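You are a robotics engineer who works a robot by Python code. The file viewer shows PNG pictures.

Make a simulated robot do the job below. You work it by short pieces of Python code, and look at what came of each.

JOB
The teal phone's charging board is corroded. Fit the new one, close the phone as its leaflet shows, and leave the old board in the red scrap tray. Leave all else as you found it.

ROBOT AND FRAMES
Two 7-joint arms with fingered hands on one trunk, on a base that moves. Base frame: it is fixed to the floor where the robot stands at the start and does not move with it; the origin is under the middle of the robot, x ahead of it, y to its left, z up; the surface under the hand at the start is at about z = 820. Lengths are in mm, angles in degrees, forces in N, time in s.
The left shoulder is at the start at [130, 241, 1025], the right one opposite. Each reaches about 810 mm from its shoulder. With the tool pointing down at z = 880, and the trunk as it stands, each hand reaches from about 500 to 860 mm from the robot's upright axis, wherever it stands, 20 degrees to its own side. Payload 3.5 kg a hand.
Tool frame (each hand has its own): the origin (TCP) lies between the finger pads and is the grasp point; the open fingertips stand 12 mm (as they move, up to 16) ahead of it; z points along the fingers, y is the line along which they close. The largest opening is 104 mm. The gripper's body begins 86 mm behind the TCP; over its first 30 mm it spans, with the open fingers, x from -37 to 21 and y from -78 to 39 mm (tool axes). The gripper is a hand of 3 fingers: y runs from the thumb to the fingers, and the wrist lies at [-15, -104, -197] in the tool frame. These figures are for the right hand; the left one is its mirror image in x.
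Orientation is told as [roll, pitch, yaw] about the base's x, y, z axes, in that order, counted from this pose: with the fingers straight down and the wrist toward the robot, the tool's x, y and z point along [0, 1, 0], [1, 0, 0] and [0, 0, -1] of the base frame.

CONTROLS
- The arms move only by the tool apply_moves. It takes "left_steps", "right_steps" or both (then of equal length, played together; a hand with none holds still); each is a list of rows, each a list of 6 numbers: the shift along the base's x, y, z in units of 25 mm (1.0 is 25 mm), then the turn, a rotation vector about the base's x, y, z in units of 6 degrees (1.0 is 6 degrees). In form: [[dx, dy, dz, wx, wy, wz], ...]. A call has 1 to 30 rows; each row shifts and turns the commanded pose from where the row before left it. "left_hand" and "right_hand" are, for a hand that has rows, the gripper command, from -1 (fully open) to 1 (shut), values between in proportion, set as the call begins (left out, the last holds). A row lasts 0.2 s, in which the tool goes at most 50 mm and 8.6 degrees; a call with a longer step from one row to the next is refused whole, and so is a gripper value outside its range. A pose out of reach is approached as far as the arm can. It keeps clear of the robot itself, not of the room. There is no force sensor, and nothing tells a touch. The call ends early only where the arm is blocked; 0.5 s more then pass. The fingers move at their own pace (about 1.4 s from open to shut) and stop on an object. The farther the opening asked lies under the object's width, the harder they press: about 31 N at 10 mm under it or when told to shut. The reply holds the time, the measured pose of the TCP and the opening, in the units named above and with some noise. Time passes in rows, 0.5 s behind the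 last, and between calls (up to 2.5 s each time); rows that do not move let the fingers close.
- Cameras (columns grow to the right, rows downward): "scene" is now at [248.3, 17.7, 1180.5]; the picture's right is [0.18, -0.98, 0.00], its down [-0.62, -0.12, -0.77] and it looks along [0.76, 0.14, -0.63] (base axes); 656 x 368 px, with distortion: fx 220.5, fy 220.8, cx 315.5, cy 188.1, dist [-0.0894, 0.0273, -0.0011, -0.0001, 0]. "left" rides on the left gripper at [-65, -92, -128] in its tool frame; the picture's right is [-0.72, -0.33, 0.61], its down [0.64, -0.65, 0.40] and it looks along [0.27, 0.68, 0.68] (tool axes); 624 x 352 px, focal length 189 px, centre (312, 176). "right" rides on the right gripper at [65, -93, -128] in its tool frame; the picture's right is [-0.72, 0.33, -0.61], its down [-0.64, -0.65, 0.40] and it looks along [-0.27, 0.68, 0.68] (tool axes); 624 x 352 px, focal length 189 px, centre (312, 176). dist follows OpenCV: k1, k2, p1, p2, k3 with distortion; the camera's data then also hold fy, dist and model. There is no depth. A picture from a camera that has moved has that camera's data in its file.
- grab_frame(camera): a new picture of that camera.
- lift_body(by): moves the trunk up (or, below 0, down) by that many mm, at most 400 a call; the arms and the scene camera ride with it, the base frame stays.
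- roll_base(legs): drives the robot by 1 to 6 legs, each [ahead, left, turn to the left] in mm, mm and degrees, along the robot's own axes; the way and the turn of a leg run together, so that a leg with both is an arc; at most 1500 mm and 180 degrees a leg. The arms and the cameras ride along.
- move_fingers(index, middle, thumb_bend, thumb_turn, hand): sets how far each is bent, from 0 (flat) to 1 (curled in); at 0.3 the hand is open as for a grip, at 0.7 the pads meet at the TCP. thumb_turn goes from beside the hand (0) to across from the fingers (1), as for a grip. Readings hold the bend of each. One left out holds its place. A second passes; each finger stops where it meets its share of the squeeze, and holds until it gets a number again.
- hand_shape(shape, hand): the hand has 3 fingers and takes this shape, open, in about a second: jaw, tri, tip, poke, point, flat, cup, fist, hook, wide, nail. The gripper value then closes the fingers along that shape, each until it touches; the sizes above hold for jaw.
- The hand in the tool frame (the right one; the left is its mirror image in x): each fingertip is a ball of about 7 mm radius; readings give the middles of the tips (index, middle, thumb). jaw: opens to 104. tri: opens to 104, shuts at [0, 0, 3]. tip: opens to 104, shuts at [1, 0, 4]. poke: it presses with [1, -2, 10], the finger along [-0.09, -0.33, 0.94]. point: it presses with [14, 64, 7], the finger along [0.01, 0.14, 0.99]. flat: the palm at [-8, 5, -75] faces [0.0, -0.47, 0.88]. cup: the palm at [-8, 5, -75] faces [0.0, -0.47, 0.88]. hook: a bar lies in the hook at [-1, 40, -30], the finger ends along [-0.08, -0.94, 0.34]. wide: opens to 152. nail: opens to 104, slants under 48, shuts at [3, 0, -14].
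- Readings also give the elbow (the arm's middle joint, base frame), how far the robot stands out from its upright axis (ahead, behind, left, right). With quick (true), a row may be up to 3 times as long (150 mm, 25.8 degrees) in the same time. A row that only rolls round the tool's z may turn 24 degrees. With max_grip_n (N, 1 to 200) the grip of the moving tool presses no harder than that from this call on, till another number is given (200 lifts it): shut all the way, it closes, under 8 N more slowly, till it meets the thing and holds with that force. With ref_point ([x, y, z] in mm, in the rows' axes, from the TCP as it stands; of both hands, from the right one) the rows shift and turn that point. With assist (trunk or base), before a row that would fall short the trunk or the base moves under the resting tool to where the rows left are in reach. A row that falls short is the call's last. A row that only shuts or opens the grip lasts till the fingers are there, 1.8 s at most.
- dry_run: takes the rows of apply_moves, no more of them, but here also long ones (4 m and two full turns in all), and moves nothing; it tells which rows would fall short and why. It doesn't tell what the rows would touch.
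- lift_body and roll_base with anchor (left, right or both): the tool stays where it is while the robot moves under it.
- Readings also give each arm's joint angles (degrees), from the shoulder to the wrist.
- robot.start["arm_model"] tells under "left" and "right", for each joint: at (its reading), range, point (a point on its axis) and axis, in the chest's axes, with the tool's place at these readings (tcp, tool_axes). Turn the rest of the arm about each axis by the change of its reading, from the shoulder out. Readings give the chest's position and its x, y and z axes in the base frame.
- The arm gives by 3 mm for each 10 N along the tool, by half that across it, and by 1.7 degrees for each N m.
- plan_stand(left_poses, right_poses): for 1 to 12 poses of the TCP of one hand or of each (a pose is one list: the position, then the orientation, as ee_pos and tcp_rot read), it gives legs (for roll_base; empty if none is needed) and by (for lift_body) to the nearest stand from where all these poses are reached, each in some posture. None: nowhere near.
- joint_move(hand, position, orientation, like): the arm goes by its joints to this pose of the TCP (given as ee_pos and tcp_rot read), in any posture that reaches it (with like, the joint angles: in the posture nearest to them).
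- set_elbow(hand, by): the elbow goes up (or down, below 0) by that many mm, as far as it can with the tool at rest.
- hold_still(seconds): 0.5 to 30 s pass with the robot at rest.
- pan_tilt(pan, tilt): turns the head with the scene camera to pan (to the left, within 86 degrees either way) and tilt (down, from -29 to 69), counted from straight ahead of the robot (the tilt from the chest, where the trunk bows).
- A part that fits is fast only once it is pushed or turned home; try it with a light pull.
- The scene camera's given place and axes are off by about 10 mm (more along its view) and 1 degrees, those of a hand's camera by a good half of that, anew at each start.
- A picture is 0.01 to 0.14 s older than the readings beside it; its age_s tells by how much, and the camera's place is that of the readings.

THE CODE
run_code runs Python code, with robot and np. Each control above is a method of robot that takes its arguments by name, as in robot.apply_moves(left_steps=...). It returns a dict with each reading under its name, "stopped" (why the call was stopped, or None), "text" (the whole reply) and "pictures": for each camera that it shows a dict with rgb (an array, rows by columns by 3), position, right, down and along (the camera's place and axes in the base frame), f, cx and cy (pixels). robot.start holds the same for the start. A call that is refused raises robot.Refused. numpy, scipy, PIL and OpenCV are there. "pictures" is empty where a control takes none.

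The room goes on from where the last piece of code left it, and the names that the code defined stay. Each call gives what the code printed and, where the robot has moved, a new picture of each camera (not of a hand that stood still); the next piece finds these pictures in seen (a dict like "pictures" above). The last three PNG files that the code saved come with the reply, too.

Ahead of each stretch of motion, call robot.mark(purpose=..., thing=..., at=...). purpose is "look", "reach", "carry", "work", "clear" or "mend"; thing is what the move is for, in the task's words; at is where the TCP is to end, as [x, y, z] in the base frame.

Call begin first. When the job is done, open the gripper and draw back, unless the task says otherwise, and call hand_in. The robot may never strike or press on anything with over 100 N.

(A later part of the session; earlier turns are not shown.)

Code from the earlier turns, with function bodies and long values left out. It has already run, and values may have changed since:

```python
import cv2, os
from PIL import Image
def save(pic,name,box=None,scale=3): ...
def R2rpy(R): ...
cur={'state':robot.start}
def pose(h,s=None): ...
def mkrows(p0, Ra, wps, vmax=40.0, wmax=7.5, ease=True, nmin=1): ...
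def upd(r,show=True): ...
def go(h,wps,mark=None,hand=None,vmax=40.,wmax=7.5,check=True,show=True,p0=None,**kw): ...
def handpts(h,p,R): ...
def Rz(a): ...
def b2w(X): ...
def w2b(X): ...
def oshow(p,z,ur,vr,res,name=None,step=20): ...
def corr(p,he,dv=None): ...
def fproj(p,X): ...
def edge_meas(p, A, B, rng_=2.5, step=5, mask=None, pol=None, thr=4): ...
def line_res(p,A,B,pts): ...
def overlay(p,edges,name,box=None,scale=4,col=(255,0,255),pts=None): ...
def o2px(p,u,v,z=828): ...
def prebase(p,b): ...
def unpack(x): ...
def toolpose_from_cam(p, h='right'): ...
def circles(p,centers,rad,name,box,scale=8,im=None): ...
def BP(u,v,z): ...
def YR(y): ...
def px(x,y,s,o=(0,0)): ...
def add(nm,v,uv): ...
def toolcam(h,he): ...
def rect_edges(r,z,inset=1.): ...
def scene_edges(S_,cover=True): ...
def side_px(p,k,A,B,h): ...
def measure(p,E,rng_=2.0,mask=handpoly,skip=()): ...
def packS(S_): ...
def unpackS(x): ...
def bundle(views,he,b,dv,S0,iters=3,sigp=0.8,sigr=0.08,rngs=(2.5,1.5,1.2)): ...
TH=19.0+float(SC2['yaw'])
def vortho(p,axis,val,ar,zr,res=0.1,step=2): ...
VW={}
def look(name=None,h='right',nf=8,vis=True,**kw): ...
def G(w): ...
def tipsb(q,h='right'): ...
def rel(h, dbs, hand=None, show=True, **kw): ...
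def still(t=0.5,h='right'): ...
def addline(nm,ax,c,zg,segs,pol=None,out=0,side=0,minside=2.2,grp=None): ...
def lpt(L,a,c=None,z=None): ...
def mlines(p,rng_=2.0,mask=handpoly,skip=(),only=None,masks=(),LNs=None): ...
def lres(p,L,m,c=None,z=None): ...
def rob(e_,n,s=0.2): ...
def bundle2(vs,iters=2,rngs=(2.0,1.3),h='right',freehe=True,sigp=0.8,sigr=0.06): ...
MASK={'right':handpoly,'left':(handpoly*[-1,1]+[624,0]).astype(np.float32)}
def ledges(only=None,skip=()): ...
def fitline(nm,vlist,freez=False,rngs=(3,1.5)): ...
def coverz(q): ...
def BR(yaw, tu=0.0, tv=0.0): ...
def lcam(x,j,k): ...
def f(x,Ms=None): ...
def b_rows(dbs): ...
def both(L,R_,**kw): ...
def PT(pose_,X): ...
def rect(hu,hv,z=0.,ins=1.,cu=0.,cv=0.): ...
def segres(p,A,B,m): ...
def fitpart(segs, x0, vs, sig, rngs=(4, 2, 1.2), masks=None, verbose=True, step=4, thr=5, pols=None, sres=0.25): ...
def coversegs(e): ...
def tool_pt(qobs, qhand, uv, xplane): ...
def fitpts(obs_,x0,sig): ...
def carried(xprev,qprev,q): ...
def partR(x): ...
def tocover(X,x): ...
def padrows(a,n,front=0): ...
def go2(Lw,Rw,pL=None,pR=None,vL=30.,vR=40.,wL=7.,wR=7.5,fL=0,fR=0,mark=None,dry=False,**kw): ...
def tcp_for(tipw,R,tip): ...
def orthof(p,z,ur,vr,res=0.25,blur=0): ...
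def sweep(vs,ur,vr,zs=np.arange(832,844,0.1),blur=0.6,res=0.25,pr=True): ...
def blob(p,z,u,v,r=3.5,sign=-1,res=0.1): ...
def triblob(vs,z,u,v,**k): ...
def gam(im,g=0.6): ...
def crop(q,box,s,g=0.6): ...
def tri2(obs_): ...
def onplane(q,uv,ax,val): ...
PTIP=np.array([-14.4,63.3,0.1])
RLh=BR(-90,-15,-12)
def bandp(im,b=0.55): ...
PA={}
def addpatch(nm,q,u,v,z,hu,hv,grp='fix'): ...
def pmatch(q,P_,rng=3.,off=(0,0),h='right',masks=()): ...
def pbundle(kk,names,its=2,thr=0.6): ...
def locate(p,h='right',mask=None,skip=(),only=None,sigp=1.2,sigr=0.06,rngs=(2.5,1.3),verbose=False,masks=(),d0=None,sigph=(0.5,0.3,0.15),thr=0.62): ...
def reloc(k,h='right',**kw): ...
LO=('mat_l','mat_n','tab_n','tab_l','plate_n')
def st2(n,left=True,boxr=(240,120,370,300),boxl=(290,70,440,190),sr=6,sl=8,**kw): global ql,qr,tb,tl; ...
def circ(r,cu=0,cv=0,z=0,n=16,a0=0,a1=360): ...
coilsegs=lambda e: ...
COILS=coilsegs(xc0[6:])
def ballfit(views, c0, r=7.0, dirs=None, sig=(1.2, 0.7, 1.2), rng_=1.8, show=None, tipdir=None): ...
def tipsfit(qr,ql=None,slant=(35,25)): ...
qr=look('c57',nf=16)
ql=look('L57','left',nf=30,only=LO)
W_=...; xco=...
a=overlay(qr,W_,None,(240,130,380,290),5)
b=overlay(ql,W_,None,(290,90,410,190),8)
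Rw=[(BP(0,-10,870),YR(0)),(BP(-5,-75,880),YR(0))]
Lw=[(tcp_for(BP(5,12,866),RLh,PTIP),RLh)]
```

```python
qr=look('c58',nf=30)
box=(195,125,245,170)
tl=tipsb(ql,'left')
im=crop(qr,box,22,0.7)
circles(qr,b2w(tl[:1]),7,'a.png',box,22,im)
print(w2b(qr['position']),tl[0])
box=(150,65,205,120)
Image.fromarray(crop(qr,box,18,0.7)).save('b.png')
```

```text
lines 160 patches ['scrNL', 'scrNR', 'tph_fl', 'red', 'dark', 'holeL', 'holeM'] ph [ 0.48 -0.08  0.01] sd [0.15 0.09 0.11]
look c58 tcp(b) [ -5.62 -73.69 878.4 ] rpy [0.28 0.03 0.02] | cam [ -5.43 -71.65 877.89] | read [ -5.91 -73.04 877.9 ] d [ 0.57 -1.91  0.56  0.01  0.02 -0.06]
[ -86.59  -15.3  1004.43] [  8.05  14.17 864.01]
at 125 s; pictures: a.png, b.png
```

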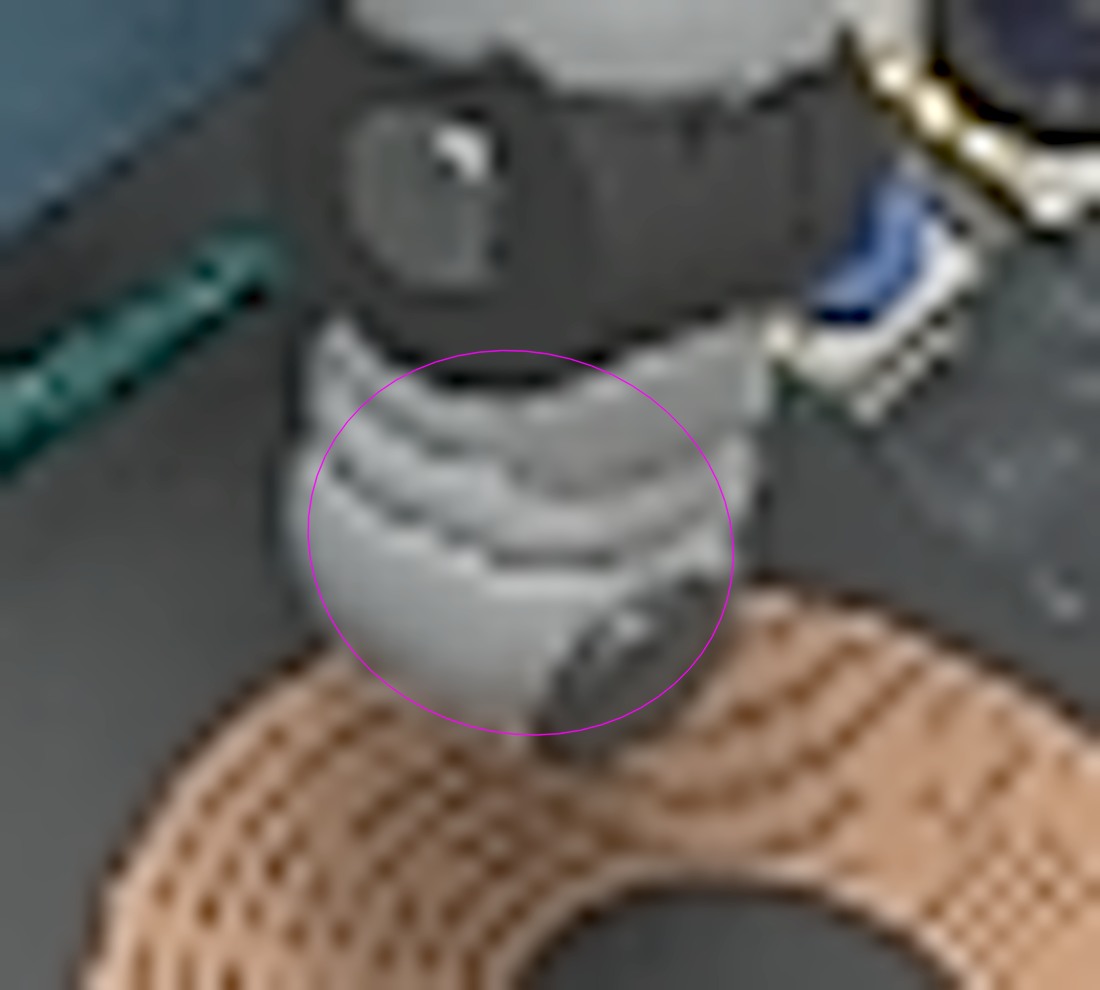

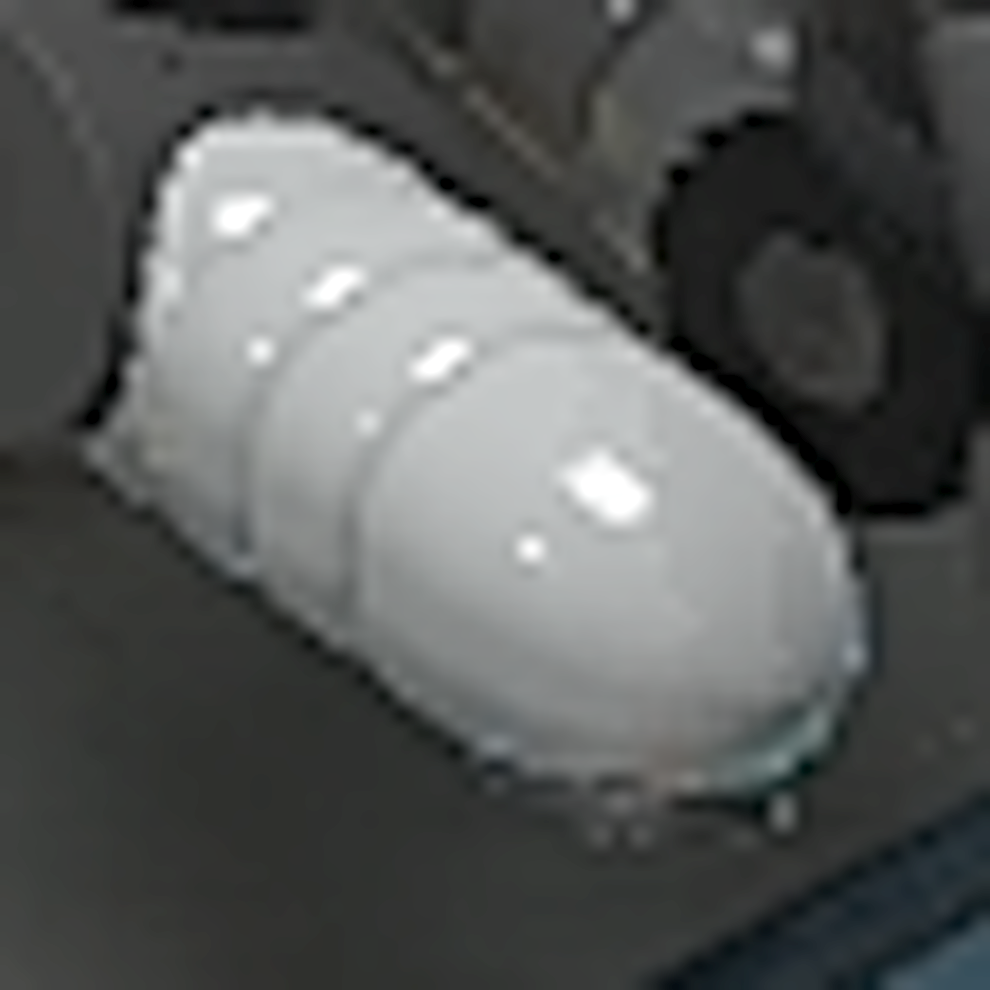

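```python
ims=[gam(oshow(VW[k],837.3,(36,78),(-2,34),0.08,None,5),0.8) for k in ['c46','c47','c58']]
Image.fromarray(np.hstack(ims)).save('a.png')
xco,W_=fitpart(COILS,[11,-4,838.3,0,0,0],[qr,ql],[2,1,1,1,1,1],masks=[MASK['right'],MASK['left']],rngs=(2,1.2),verbose=False);print(xco)
print(ballfit([qr],tl[0],tipdir=(np.array([-.24,-.34,-.91]),np.array([.09,-.94,.33])),sig=(1,1,1)))
```

```text
[ 10.59  -3.79 838.53  -1.23  -0.38   0.28]
(array([  7.66,  13.77, 863.7 ]), 5)
at 125 s; pictures: a.png
```

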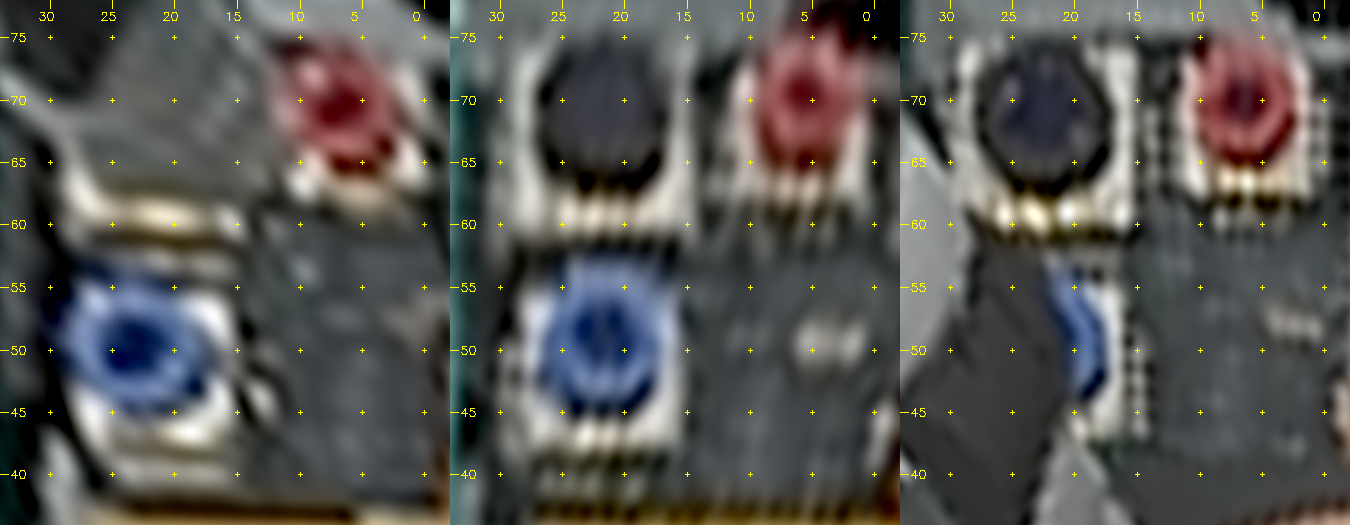

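```python
tl0=np.array([7.9,14.0,863.8])
def tipmove(h,t0,pts,mark=None,vmax=15.,**kw):
    # pure translation of a point from t0 through pts (bench frame)
    I=np.eye(3);rows=mkrows(b2w(np.array(t0,float)),I,[(b2w(np.array(p,float)),I) for p in pts],vmax,7.5)
    if mark: robot.mark(purpose=mark[0],thing=mark[1],at=[float(a) for a in np.array(cur['state'][h+'_ee_pos'])+Rz(TH)@(np.array(pts[-1])-t0)])
    a={h+'_steps':rows}
    if 'hand' in kw: a[h+'_hand']=kw.pop('hand')
    r=upd(robot.apply_moves(**a,**kw),False);s=cur['state'];print('t',s['time_s'],'stop',r['stopped'],w2b(s[h+'_ee_pos']),'w',s[h+'_width']);return r
robot.mark(purpose='mend',thing='blue camera module',at=[float(a) for a in tcp_for(BP(49.7,21.8,843),RLh,PTIP)])
d=np.array([49.7,21.8,851.5])-tl0
rel('left',[d*[.2,.2,.05],d*[.35,.35,.25],d*[.33,.33,.35],d*[.12,.12,.35],(0,0,-3.5),(0,0,-3),(0,0,-2.2)])
st2(59,boxr=(180,70,330,220),sr=7,boxl=(280,80,440,200))
print(ballfit([qr],tl[0],tipdir=(np.array([-.24,-.34,-.91]),np.array([.09,-.94,.33])),sig=(1,1,1)))
```

```text
t 127.2 stop None [ 64.27  82.74 824.9 ] [-15.3, -12.1, -70.8] w 0.0 [[-14.0, 63.2, -0.1], [8.5, -7.4, -56.7], [-17.0, 31.0, -27.0]]
   lines 165 patches ['scrNL', 'scrNR', 'tph_fr', 'tph_fl', 'red', 'holeL', 'holeM'] ph [ 0.5  -0.18 -0.04] sd [0.14 0.08 0.1 ]
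look c59 tcp(b) [ -5.65 -73.53 878.28] rpy [0.27 0.01 0.04] | cam [ -5.46 -71.45 877.79] | read [ -6.03 -72.78 877.9 ] d [ 0.53 -2.    0.5   0.02 -0.   -0.04]
R tips [[23.2, -72.4, 893.1], [-34.9, -72.4, 893.1]] w 44.2 [0.62, 0.93, 0.4, 1.0]
   lines 79 patches ['lab', 'lab2', 'tph_nr', 'holeL', 'holeM'] ph [ 0.33  0.13 -0.09] sd [0.27 0.21 0.36]
look L59 tcp(b) [ 62.04  81.82 826.95] rpy [-15.23 -12.09 -90.11] | cam [ 62.61  84.32 826.46] | read [ 64.27  82.74 824.9 ] d [ 0.26 -2.63  0.56  0.02  0.02  0.03]
L tip [ 48.4  20.8 843.9] [-14.0, 63.2, -0.1]
(array([ 48.15,  20.88, 843.66]), 6)
at 127 s; pictures: scene, left, r.png, l.png
```

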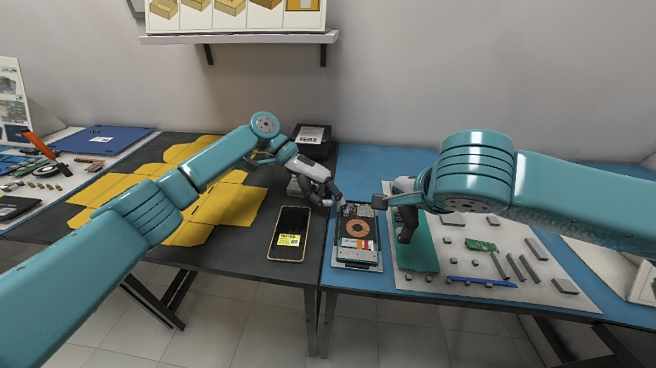

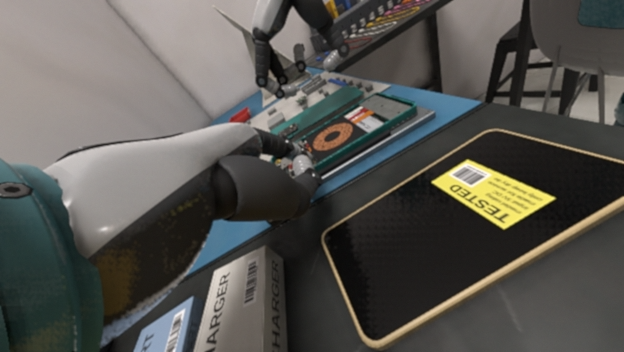

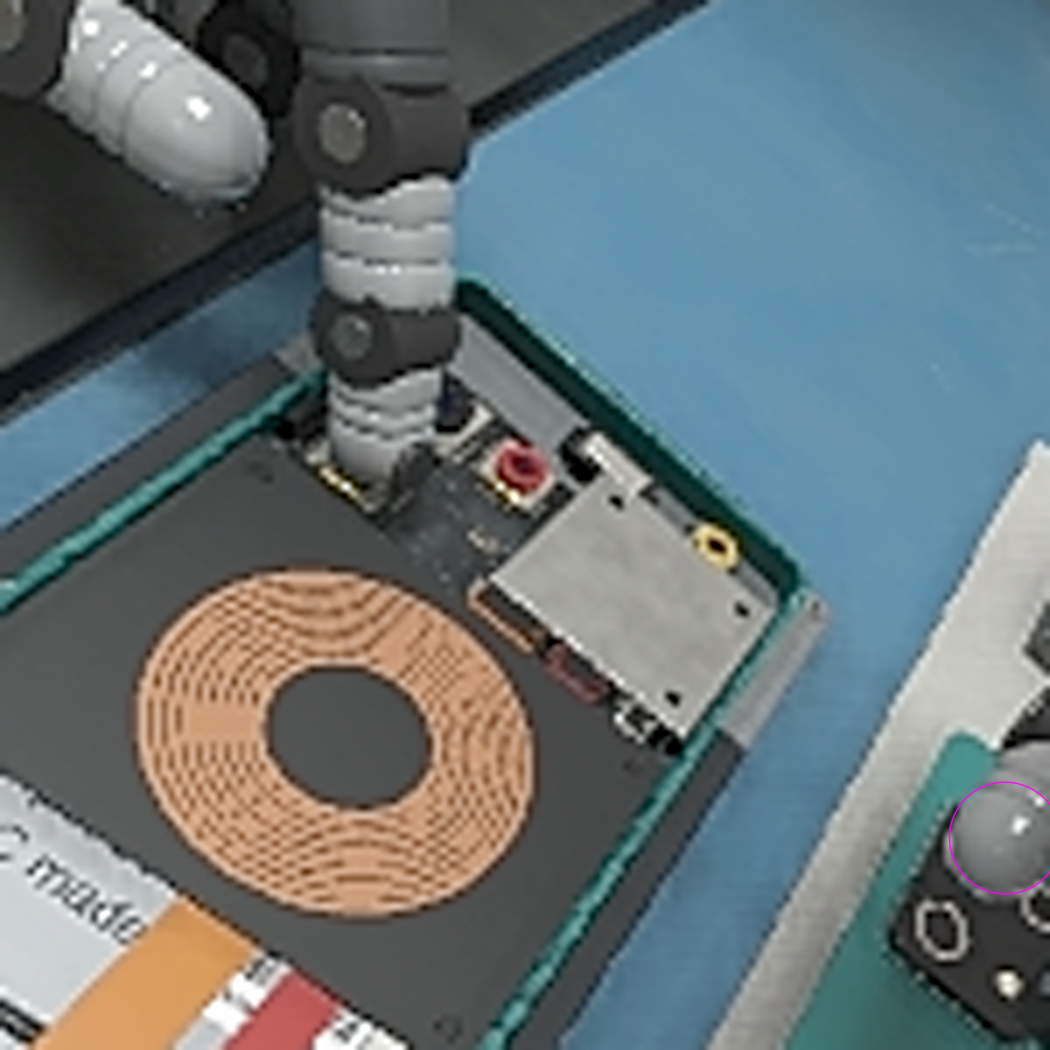

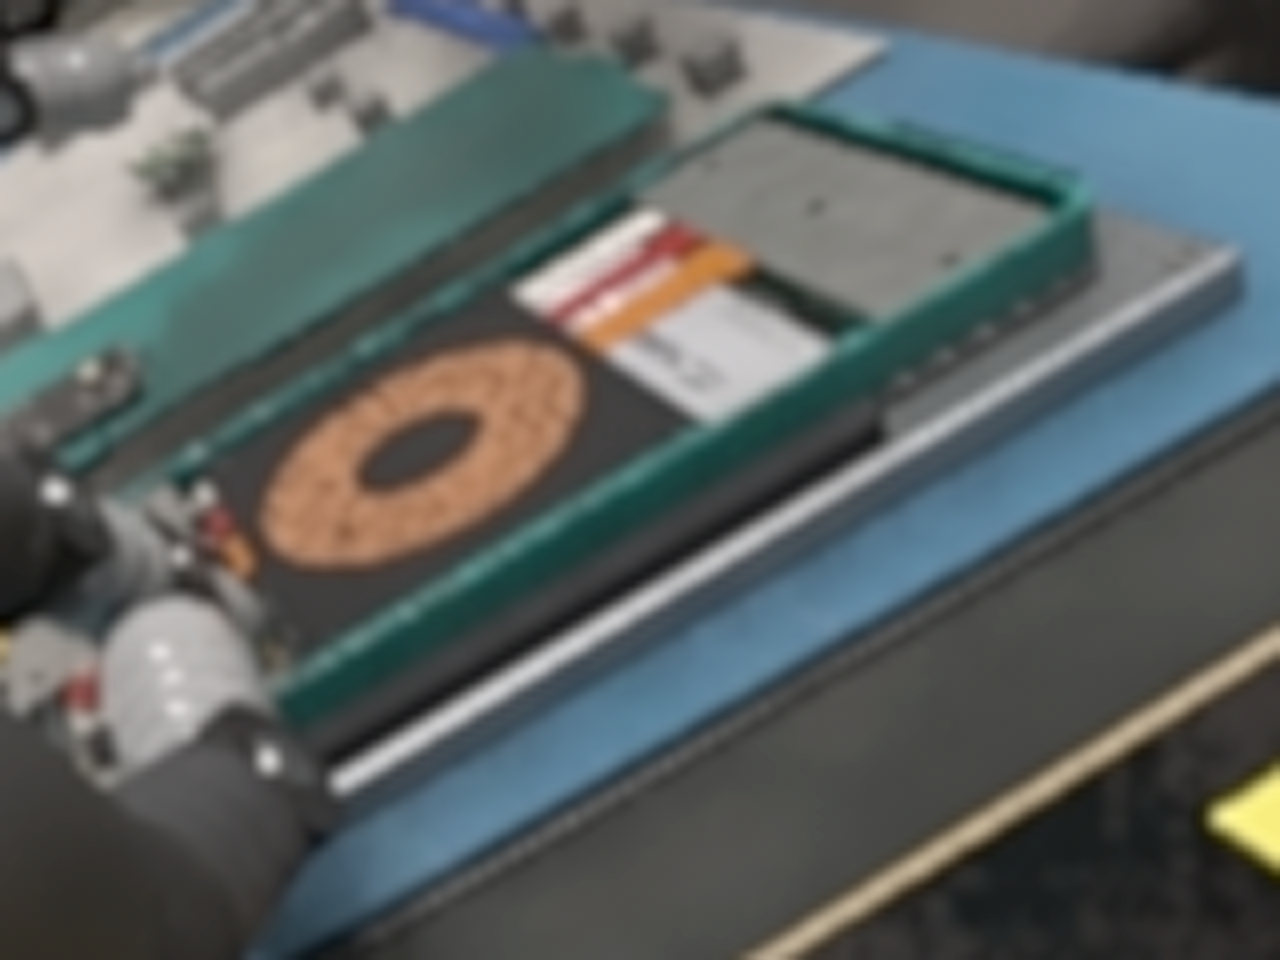

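```python
rel('left',[(0.4,0.4,-2),(0.3,0.3,-2),(0,0,0)])
st2(60,boxr=(180,70,330,220),sr=7,boxl=(280,80,440,200))
print(ballfit([qr],tl[0],tipdir=(np.array([-.24,-.34,-.91]),np.array([.09,-.94,.33])),sig=(1,1,1)))
```

```text
t 128.2 stop None [ 63.76  82.49 822.6 ] [-15.3, -12.4, -70.9] w 0.0 [[-13.1, 65.3, -2.3], [8.5, -7.4, -56.7], [-17.0, 31.0, -27.0]]
   lines 162 patches ['scrNL', 'scrNR', 'tph_fr', 'tph_fl', 'red', 'holeL', 'holeM'] ph [ 0.52 -0.25 -0.04] sd [0.15 0.09 0.11]
look c60 tcp(b) [ -5.78 -73.54 878.31] rpy [0.27 0.01 0.02] | cam [ -5.61 -71.59 877.89] | read [ -6.19 -72.94 877.9 ] d [ 0.52 -1.81  0.42  0.    0.01 -0.05]
R tips [[23.0, -72.4, 893.1], [-35.1, -72.4, 893.1]] w 44.2 [0.62, 0.93, 0.4, 1.0]
   lines 77 patches ['lab', 'lab2', 'tph_nr', 'holeL', 'holeM'] ph [ 0.5   0.06 -0.08] sd [0.27 0.2  0.36]
look L60 tcp(b) [ 62.5   81.96 824.27] rpy [-15.34 -12.28 -90.14] | cam [ 64.24  83.51 824.81] | read [ 63.76  82.49 822.6 ] d [-1.18 -2.14 -0.47  0.03  0.01  0.04]
L tip [ 50.3  19.4 843.7] [-13.1, 65.3, -2.3]
(array([ 48.92,  19.61, 842.67]), 6)
at 128 s; pictures: scene, r.png, l.png
```

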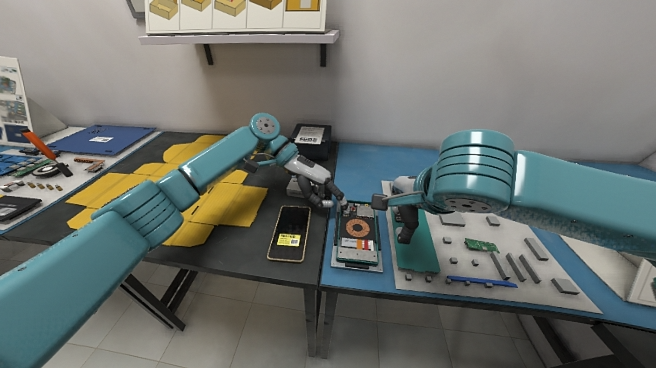

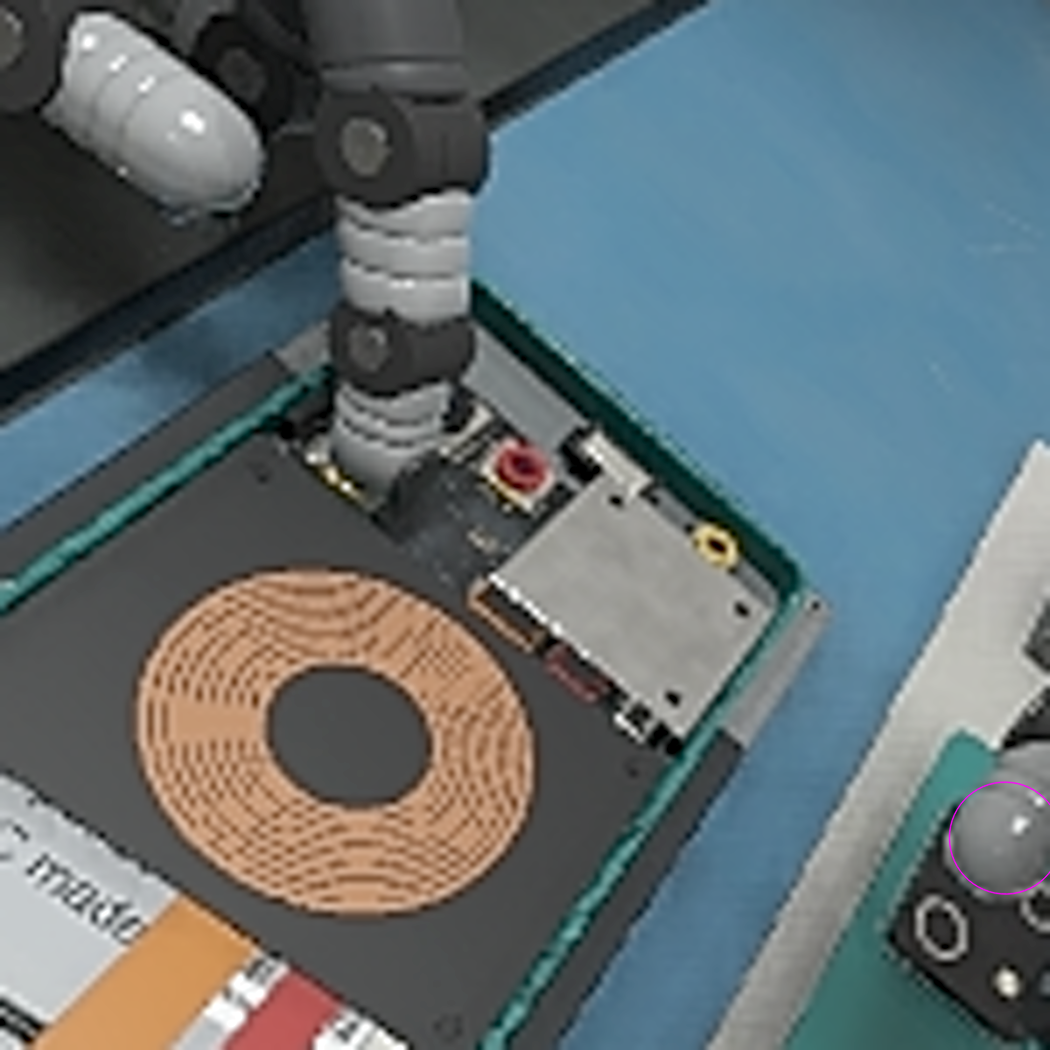

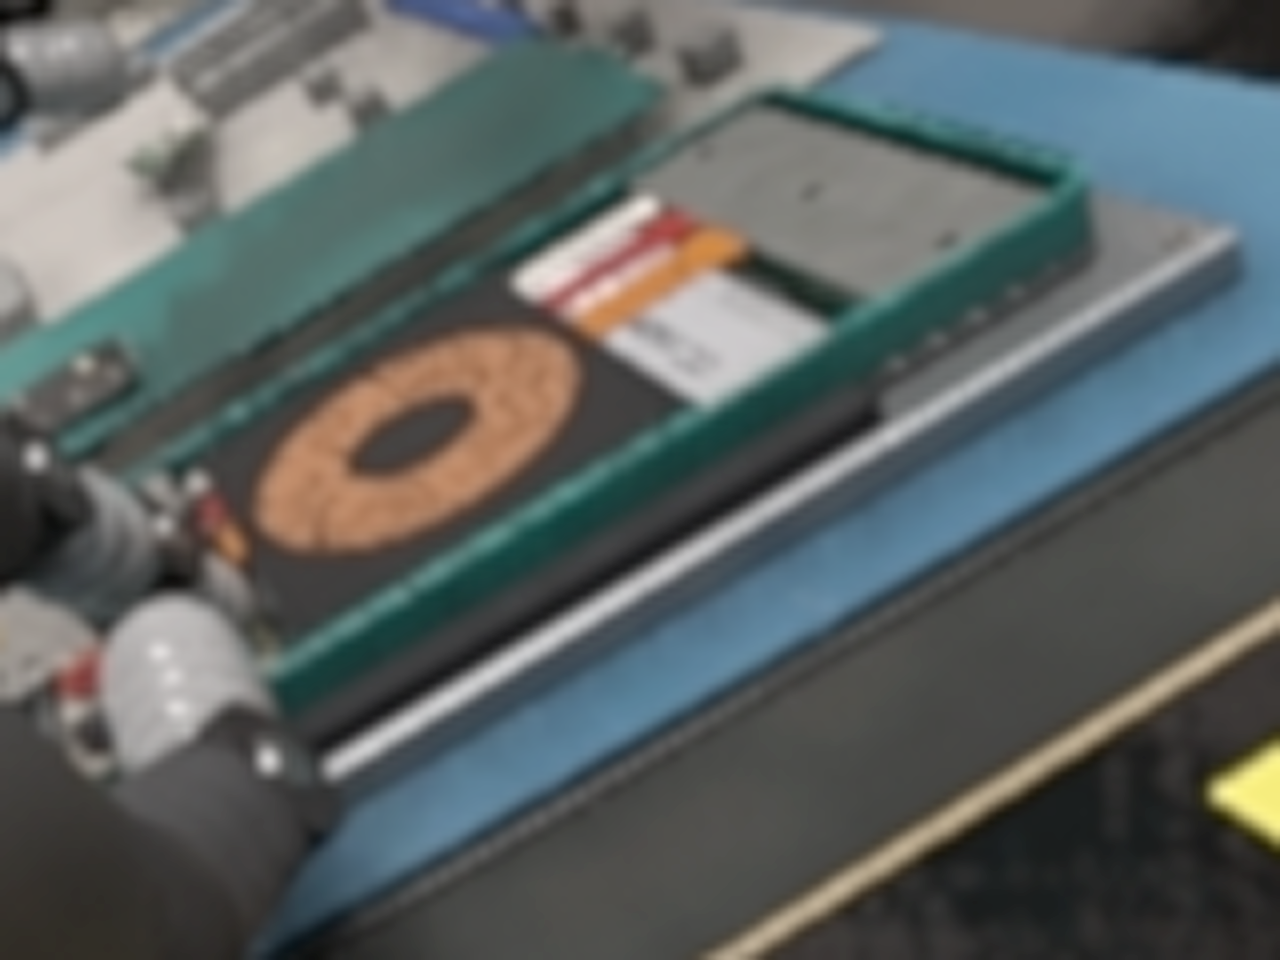

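```python
PH=np.array([0.5,-0.15,0.])
Rv=BR(-90,-25,0);cam=w2b(qr['position'])
tgt=b2w(cam+62*np.array([0.9,0.03,-0.43]))-Rv@np.array([0,0,-14.5])
print(w2b(tgt))
mid=ql['tcp']+Rz(TH)@np.array([-5,0,40.])
wps=[(mid,RLh),(BP(10,45,930),BR(-90,-22,-4))]
rows=mkrows(ql['tcp'],ql['Rt'],wps+[(tgt,Rv)],35,7.5)
print(robot.dry_run(left_steps=rows)['text'])
```

```text
[-37.12 -13.27 964.49]
every row is in reach
left fingertips at the last pose, as now bent (base frame): [[631.0, 82.0, 969.0], [648.0, 165.0, 1010.0], [627.0, 117.0, 993.0]]
at 128 s; pictures: scene
```

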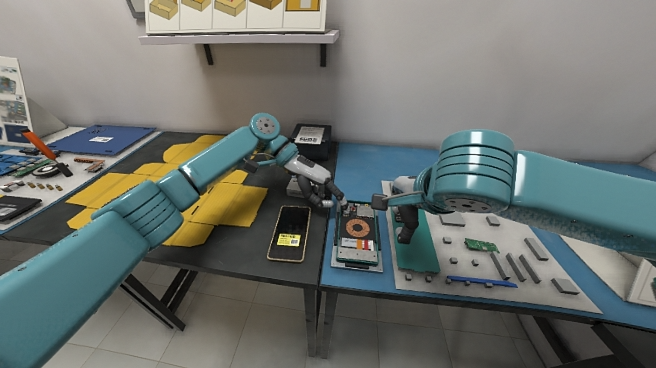

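```python
go('left',wps,mark=('look','fingernails'),vmax=35,p0=(ql['tcp'],ql['Rt']),show=False)
upd(robot.hand_shape(shape='nail',hand='left'),False)
go('left',[(tgt+Rz(TH)@np.array([3,25,-5.]),Rv),(tgt+Rz(TH)@np.array([0,3,0.]),Rv)],hand=G(10),vmax=12,p0=wps[-1],max_grip_n=10)
print(cur['state']['left_fingertips'],cur['state']['left_bend'])
qr=look('c61',nf=24);ql=look('L61','left',nf=8,only=LO)
save(qr,'r.png',None,2)
tl=tipsb(ql,'left');print(tl,fproj(qr,b2w(tl)))
c=fproj(qr,b2w(tl[[0,2]])).mean(0).astype(int);box=(c[0]-75,max(c[1]-70,0),c[0]+75,max(c[1]-70,0)+140)
Image.fromarray(crop(qr,box,8,0.6)).save('a.png');print(box)
```

```text
t 133.0 stopped None
  left [619.8, 151.0, 960.2] [-24.7, 0.2, -70.4] w 11.9 nail q [105.9, 10.8, -63.8, 67.9, 115.3, -89.6, -17.1]
  right [668.5, 99.3, 877.9] [0.3, 0.0, 19.3] w 44.2 nail q [106.1, 33.8, -78.8, 120.0, 57.2, -93.9, 79.6]
[[-4.3, 12.1, -14.4], [9.4, -3.9, -47.0], [-2.0, -14.4, -15.6]] [0.74, 0.93, 0.5, 1.0]
   lines 164 patches ['scrNL', 'scrNR', 'tph_fr', 'tph_fl', 'red', 'dark', 'holeL', 'holeM'] ph [ 0.5  -0.23 -0.02] sd [0.14 0.09 0.11]
look c61 tcp(b) [ -5.58 -73.53 878.3 ] rpy [0.27 0.02 0.03] | cam [ -5.36 -71.47 877.79] | read [ -5.84 -72.85 877.9 ] d [ 0.52 -1.94  0.53  0.01  0.01 -0.06]
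   lines 76 patches ['scrNL', 'scrNR', 'red', 'dark', 'holeL', 'holeM'] ph [ 0.86 -0.56  0.02] sd [0.3  0.28 0.35]
look L61 tcp(b) [-34.7   -9.48 962.71] rpy [-24.68   0.14 -89.68] | cam [-34.94  -8.35 962.64] | read [-34.78  -7.98 960.2 ] d [ 0.47 -1.01  0.05  0.   -0.04  0.02]
[[ -32.52  -21.61  977.56]
 [  -6.55   -5.52 1001.5 ]
 [ -30.08    4.9   977.76]] [[331.92 110.56]
 [371.75 -20.6 ]
 [267.08  36.17]]
(np.int64(224), np.int64(3), np.int64(374), np.int64(143))
at 133 s; pictures: scene, left, r.png, a.png
```

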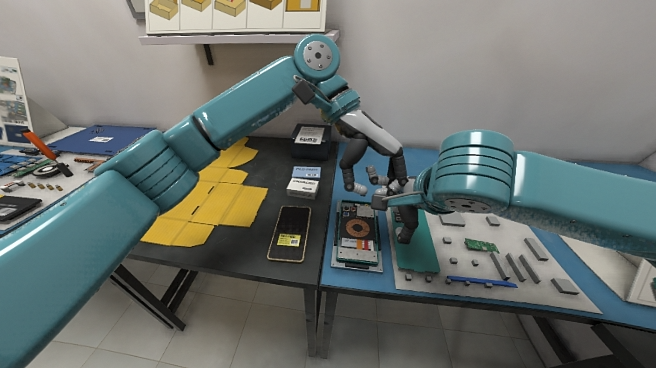

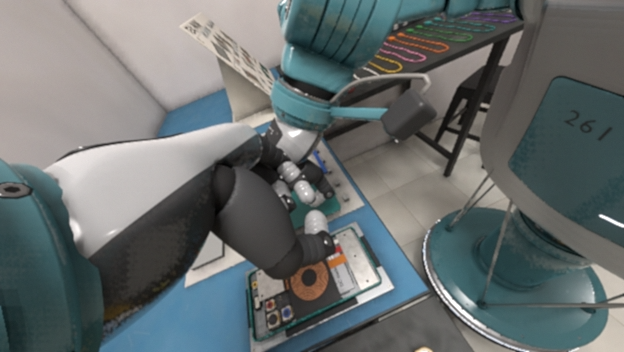

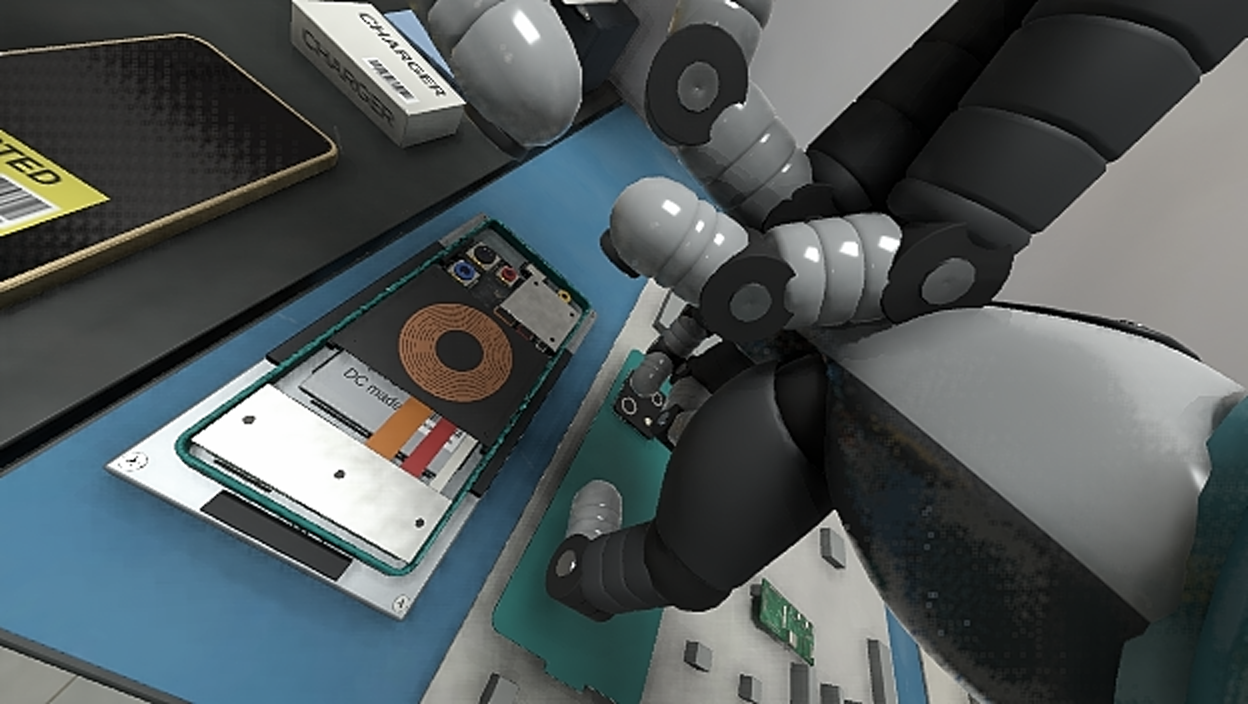

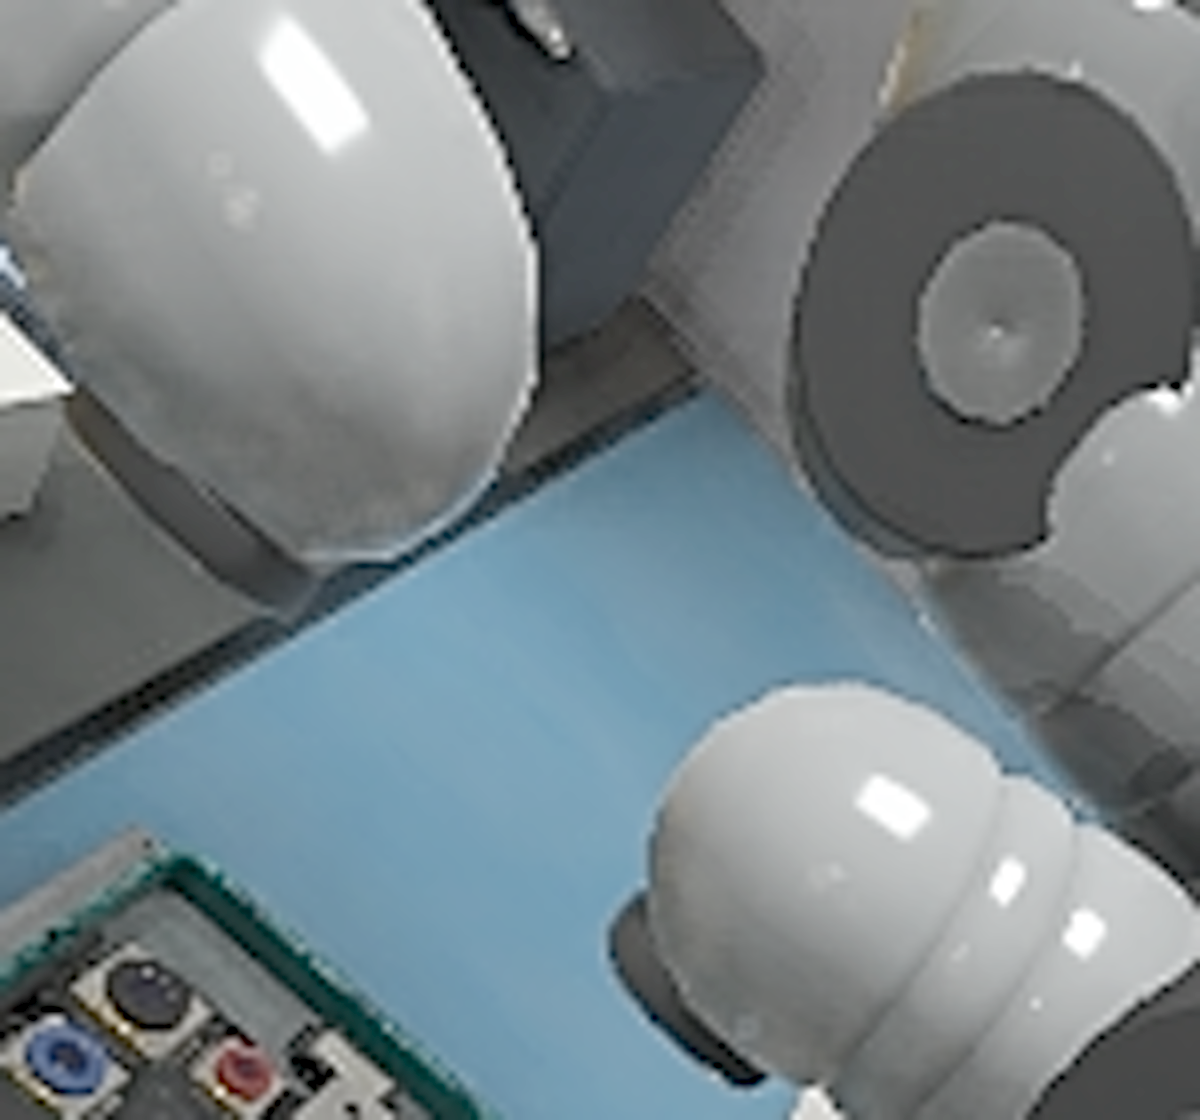

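```python
def toolortho(q,tcp,Rt,xv,yr,zr,res=0.05):
    Y,Z=np.meshgrid(np.arange(yr[0],yr[1],res)+res/2,np.arange(zr[0],zr[1],res)+res/2)
    X=tcp+np.stack([np.full_like(Y,xv),Y,Z],-1).reshape(-1,3)@Rt.T
    uv=fproj(q,X).reshape(Y.shape+(2,)).astype(np.float32)
    im=gam(cv2.remap(np.asarray(q['rgb'],np.float32),uv[...,0],uv[...,1],cv2.INTER_CUBIC),0.6).copy()
    for y in range(int(np.ceil(yr[0]/2))*2,int(yr[1])+1,2):
        for z in range(int(np.ceil(zr[0]/2))*2,int(zr[1])+1,2):
            cv2.circle(im,(int((y-yr[0])/res),int((z-zr[0])/res)),1,(255,255,0),-1)
        if y%4==0: cv2.putText(im,str(y),(int((y-yr[0])/res)-8,14),0,0.45,(255,255,0),1)
    for z in range(int(np.ceil(zr[0]/2))*2,int(zr[1])+1,2): cv2.putText(im,str(z),(2,int((z-zr[0])/res)+4),0,0.45,(255,255,0),1)
    return im
im=toolortho(qr,ql['tcp'],ql['Rt'],-3,(-30,36),(-32,0))
Image.fromarray(im).save('a.png')
print('cam in left tool frame',(qr['position']-ql['tcp'])@ql['Rt'])
a=oshow(qr,838.5,(-85,105),(-55,45),0.15,None,10);b=oshow(ql,838.5,(-85,105),(-55,45),0.15,None,10)
Image.fromarray(gam(np.hstack([a,b]),0.8)).save('b.png')
print(pmatch(qr,PA['blue'],2.5,PH[:2]),PA['blue']['c']+PH)
```

```text
cam in left tool frame [-64.54   5.25 -16.12]
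(array([230.77, 136.12]), 0.9041664600372314, array([ 48.18,  22.05, 837.26])) [ 48.21  21.82 837.26]
at 133 s; pictures: a.png, b.png
```

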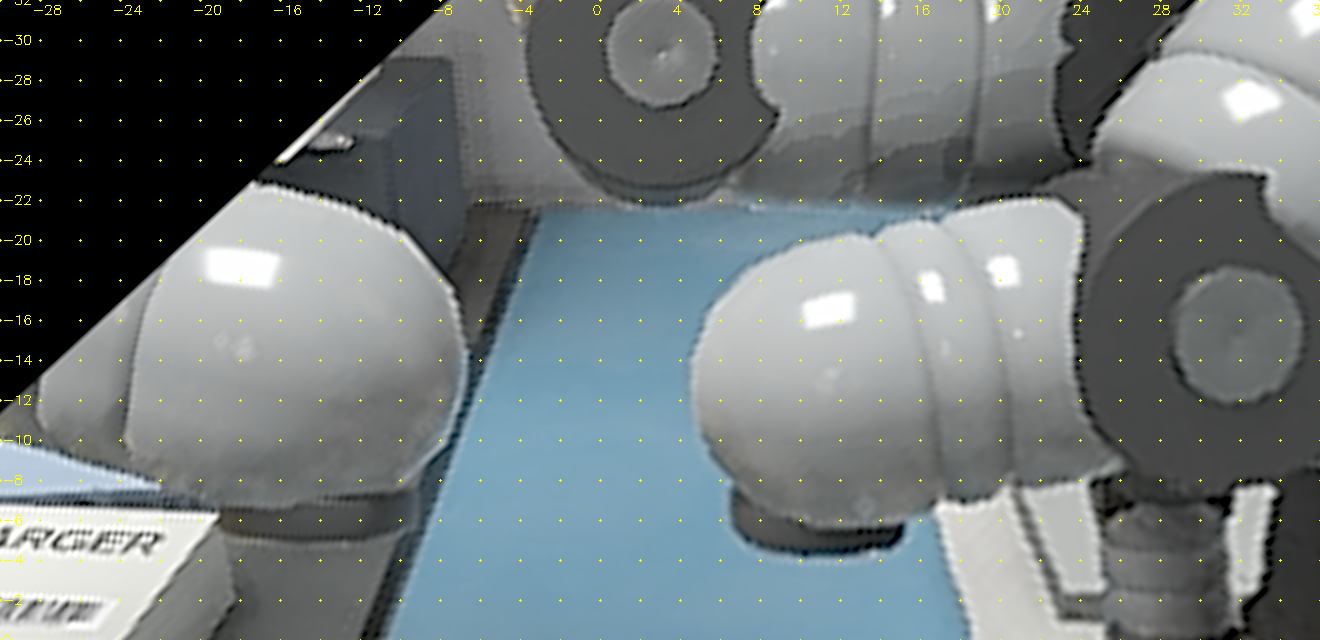

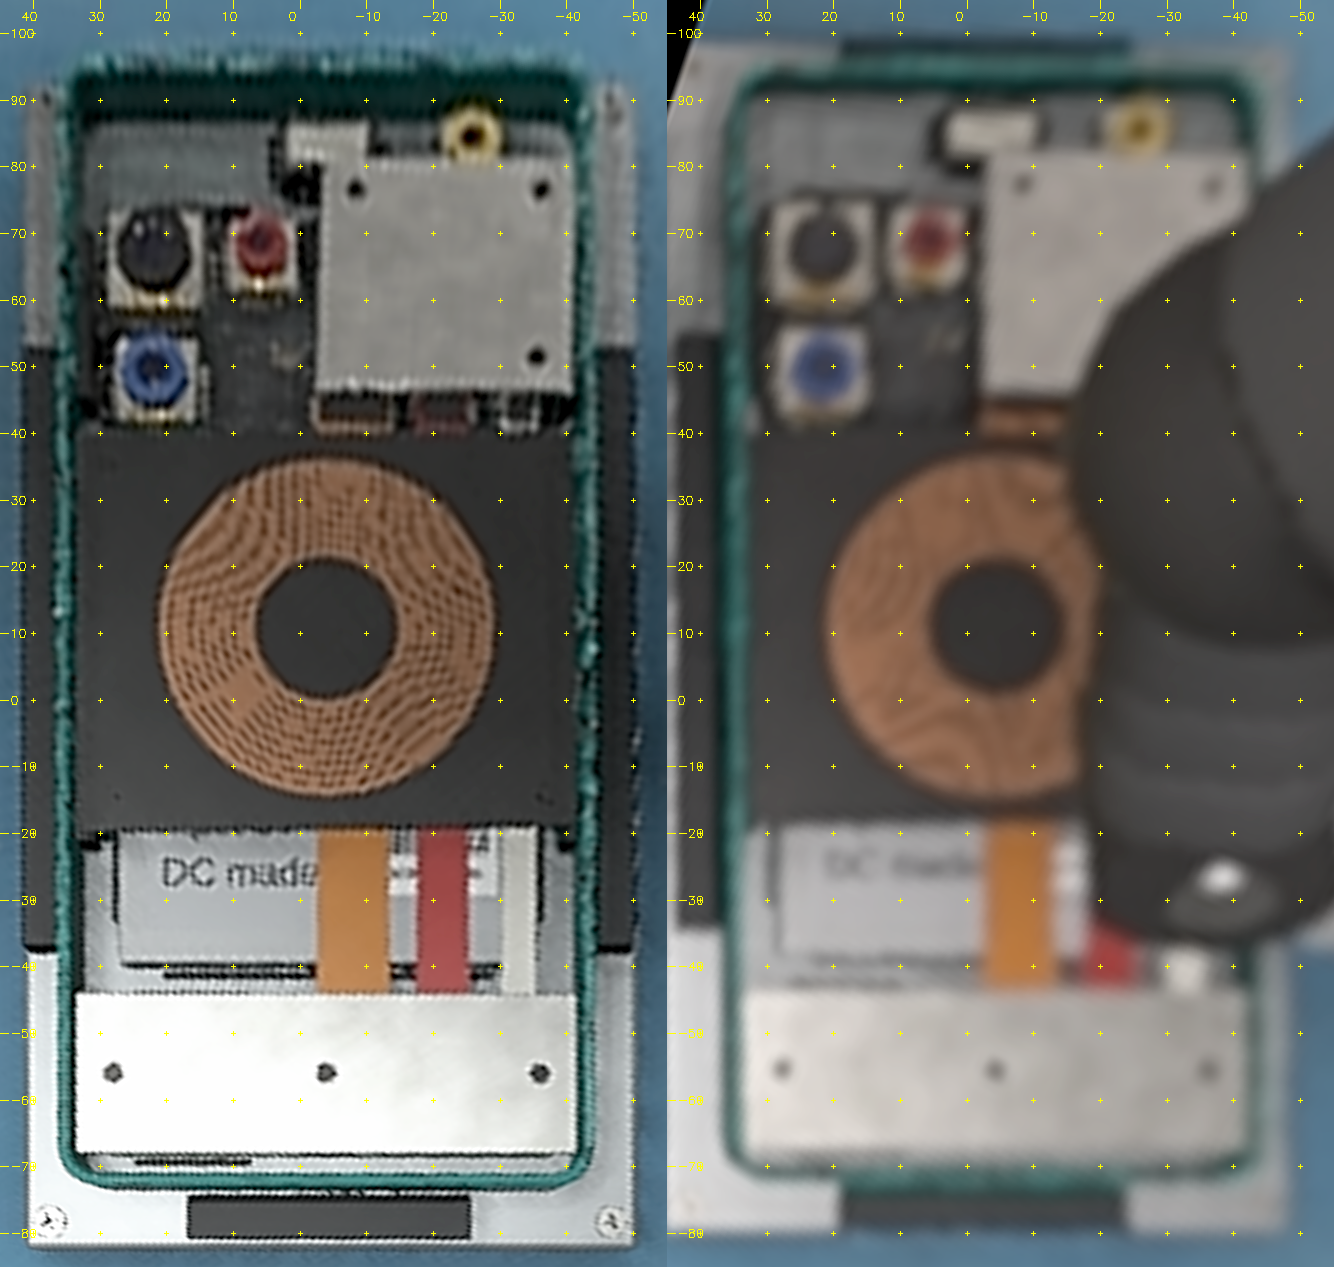

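```python
PSKIP=['ring']
Lw=[(BP(10,45,935),BR(-90,-20,-5)),(BP(88,52,850),BR(-90,-15,-12))]
RN=BR(0,-0.5,0);print(R2rpy(Rz(-TH)@RN))
Rw=[(BP(8,-10,868),RN),(BP(11.3,4.3,842),RN)]
go2(Lw,Rw,(ql['tcp'],ql['Rt']),(qr['tcp'],qr['Rt']),vL=35,vR=22,fR=3,mark=('reach','wireless coil','right'),right_hand=G(55))
st2(62,boxl=(290,70,450,200))
print(tipsfit(qr,ql).round(1).tolist(),tipsfit(qr).round(1).tolist())
xco,W_=fitpart(COILS,xco,[qr,ql],[1,1,.3,.3,.3,1],masks=[MASK['right'],MASK['left']],rngs=(2,1.2),verbose=False);print(xco)
a=vortho(ql,'v',4,(-50,70),(830,870),0.1);Image.fromarray(a).save('b.png')
```

```text
[-0.   0.5  0. ]
t 135.7 stopped None
  left [719.2, 249.2, 847.4] [-15.0, -12.0, -70.8] w 10.4 nail q [97.5, 8.2, -60.4, 34.2, 111.1, -87.8, -60.4]
  right [660.7, 176.4, 843.2] [-0.2, 0.5, 19.2] w 54.6 nail q [103.0, 18.5, -82.6, 107.7, 51.1, -93.7, 82.8]
   lines 81 patches ['lab', 'scrFL', 'tph_fr', 'tph_fl', 'blue', 'pcb', 'holeL'] ph [ 0.26 -0.27  0.04] sd [0.12 0.1  0.1 ]
look c62 tcp(b) [ 11.88   3.23 843.68] rpy [-0.36  0.5  -0.01] | cam [ 12.36   3.62 843.93] | read [ 12.21   2.51 843.2 ] d [-0.33 -0.27 -0.31 -0.08 -0.02 -0.05]
R tips [[46.4, 3.0, 852.9], [-23.1, 3.3, 854.4]] w 54.6 [0.54, 0.93, 0.38, 1.0]
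   lines 99 patches ['scrNL', 'tph_fr', 'tph_nr', 'blue', 'dark', 'pcb', 'holeL', 'holeM'] ph [ 0.54 -0.58  0.04] sd [0.16 0.14 0.2 ]
look L62 tcp(b) [ 89.82  50.61 849.23] rpy [-14.98 -11.86 -90.04] | cam [ 89.98  52.86 849.59] | read [ 91.44  51.96 847.4 ] d [ 0.36 -2.39 -0.3   0.06 -0.04  0.08]
L tip [ 91.   42.3 866.1] [-2.7, 11.6, -14.6]
[[45.3, 3.3, 852.7], [-23.8, 3.3, 853.9]] [[45.9, 3.1, 852.0], [-23.9, 3.4, 854.0]]
[ 10.68  -4.29 838.25  -1.15  -0.4    0.57]
at 136 s; pictures: scene, right, left, r.png, l.png, b.png
```

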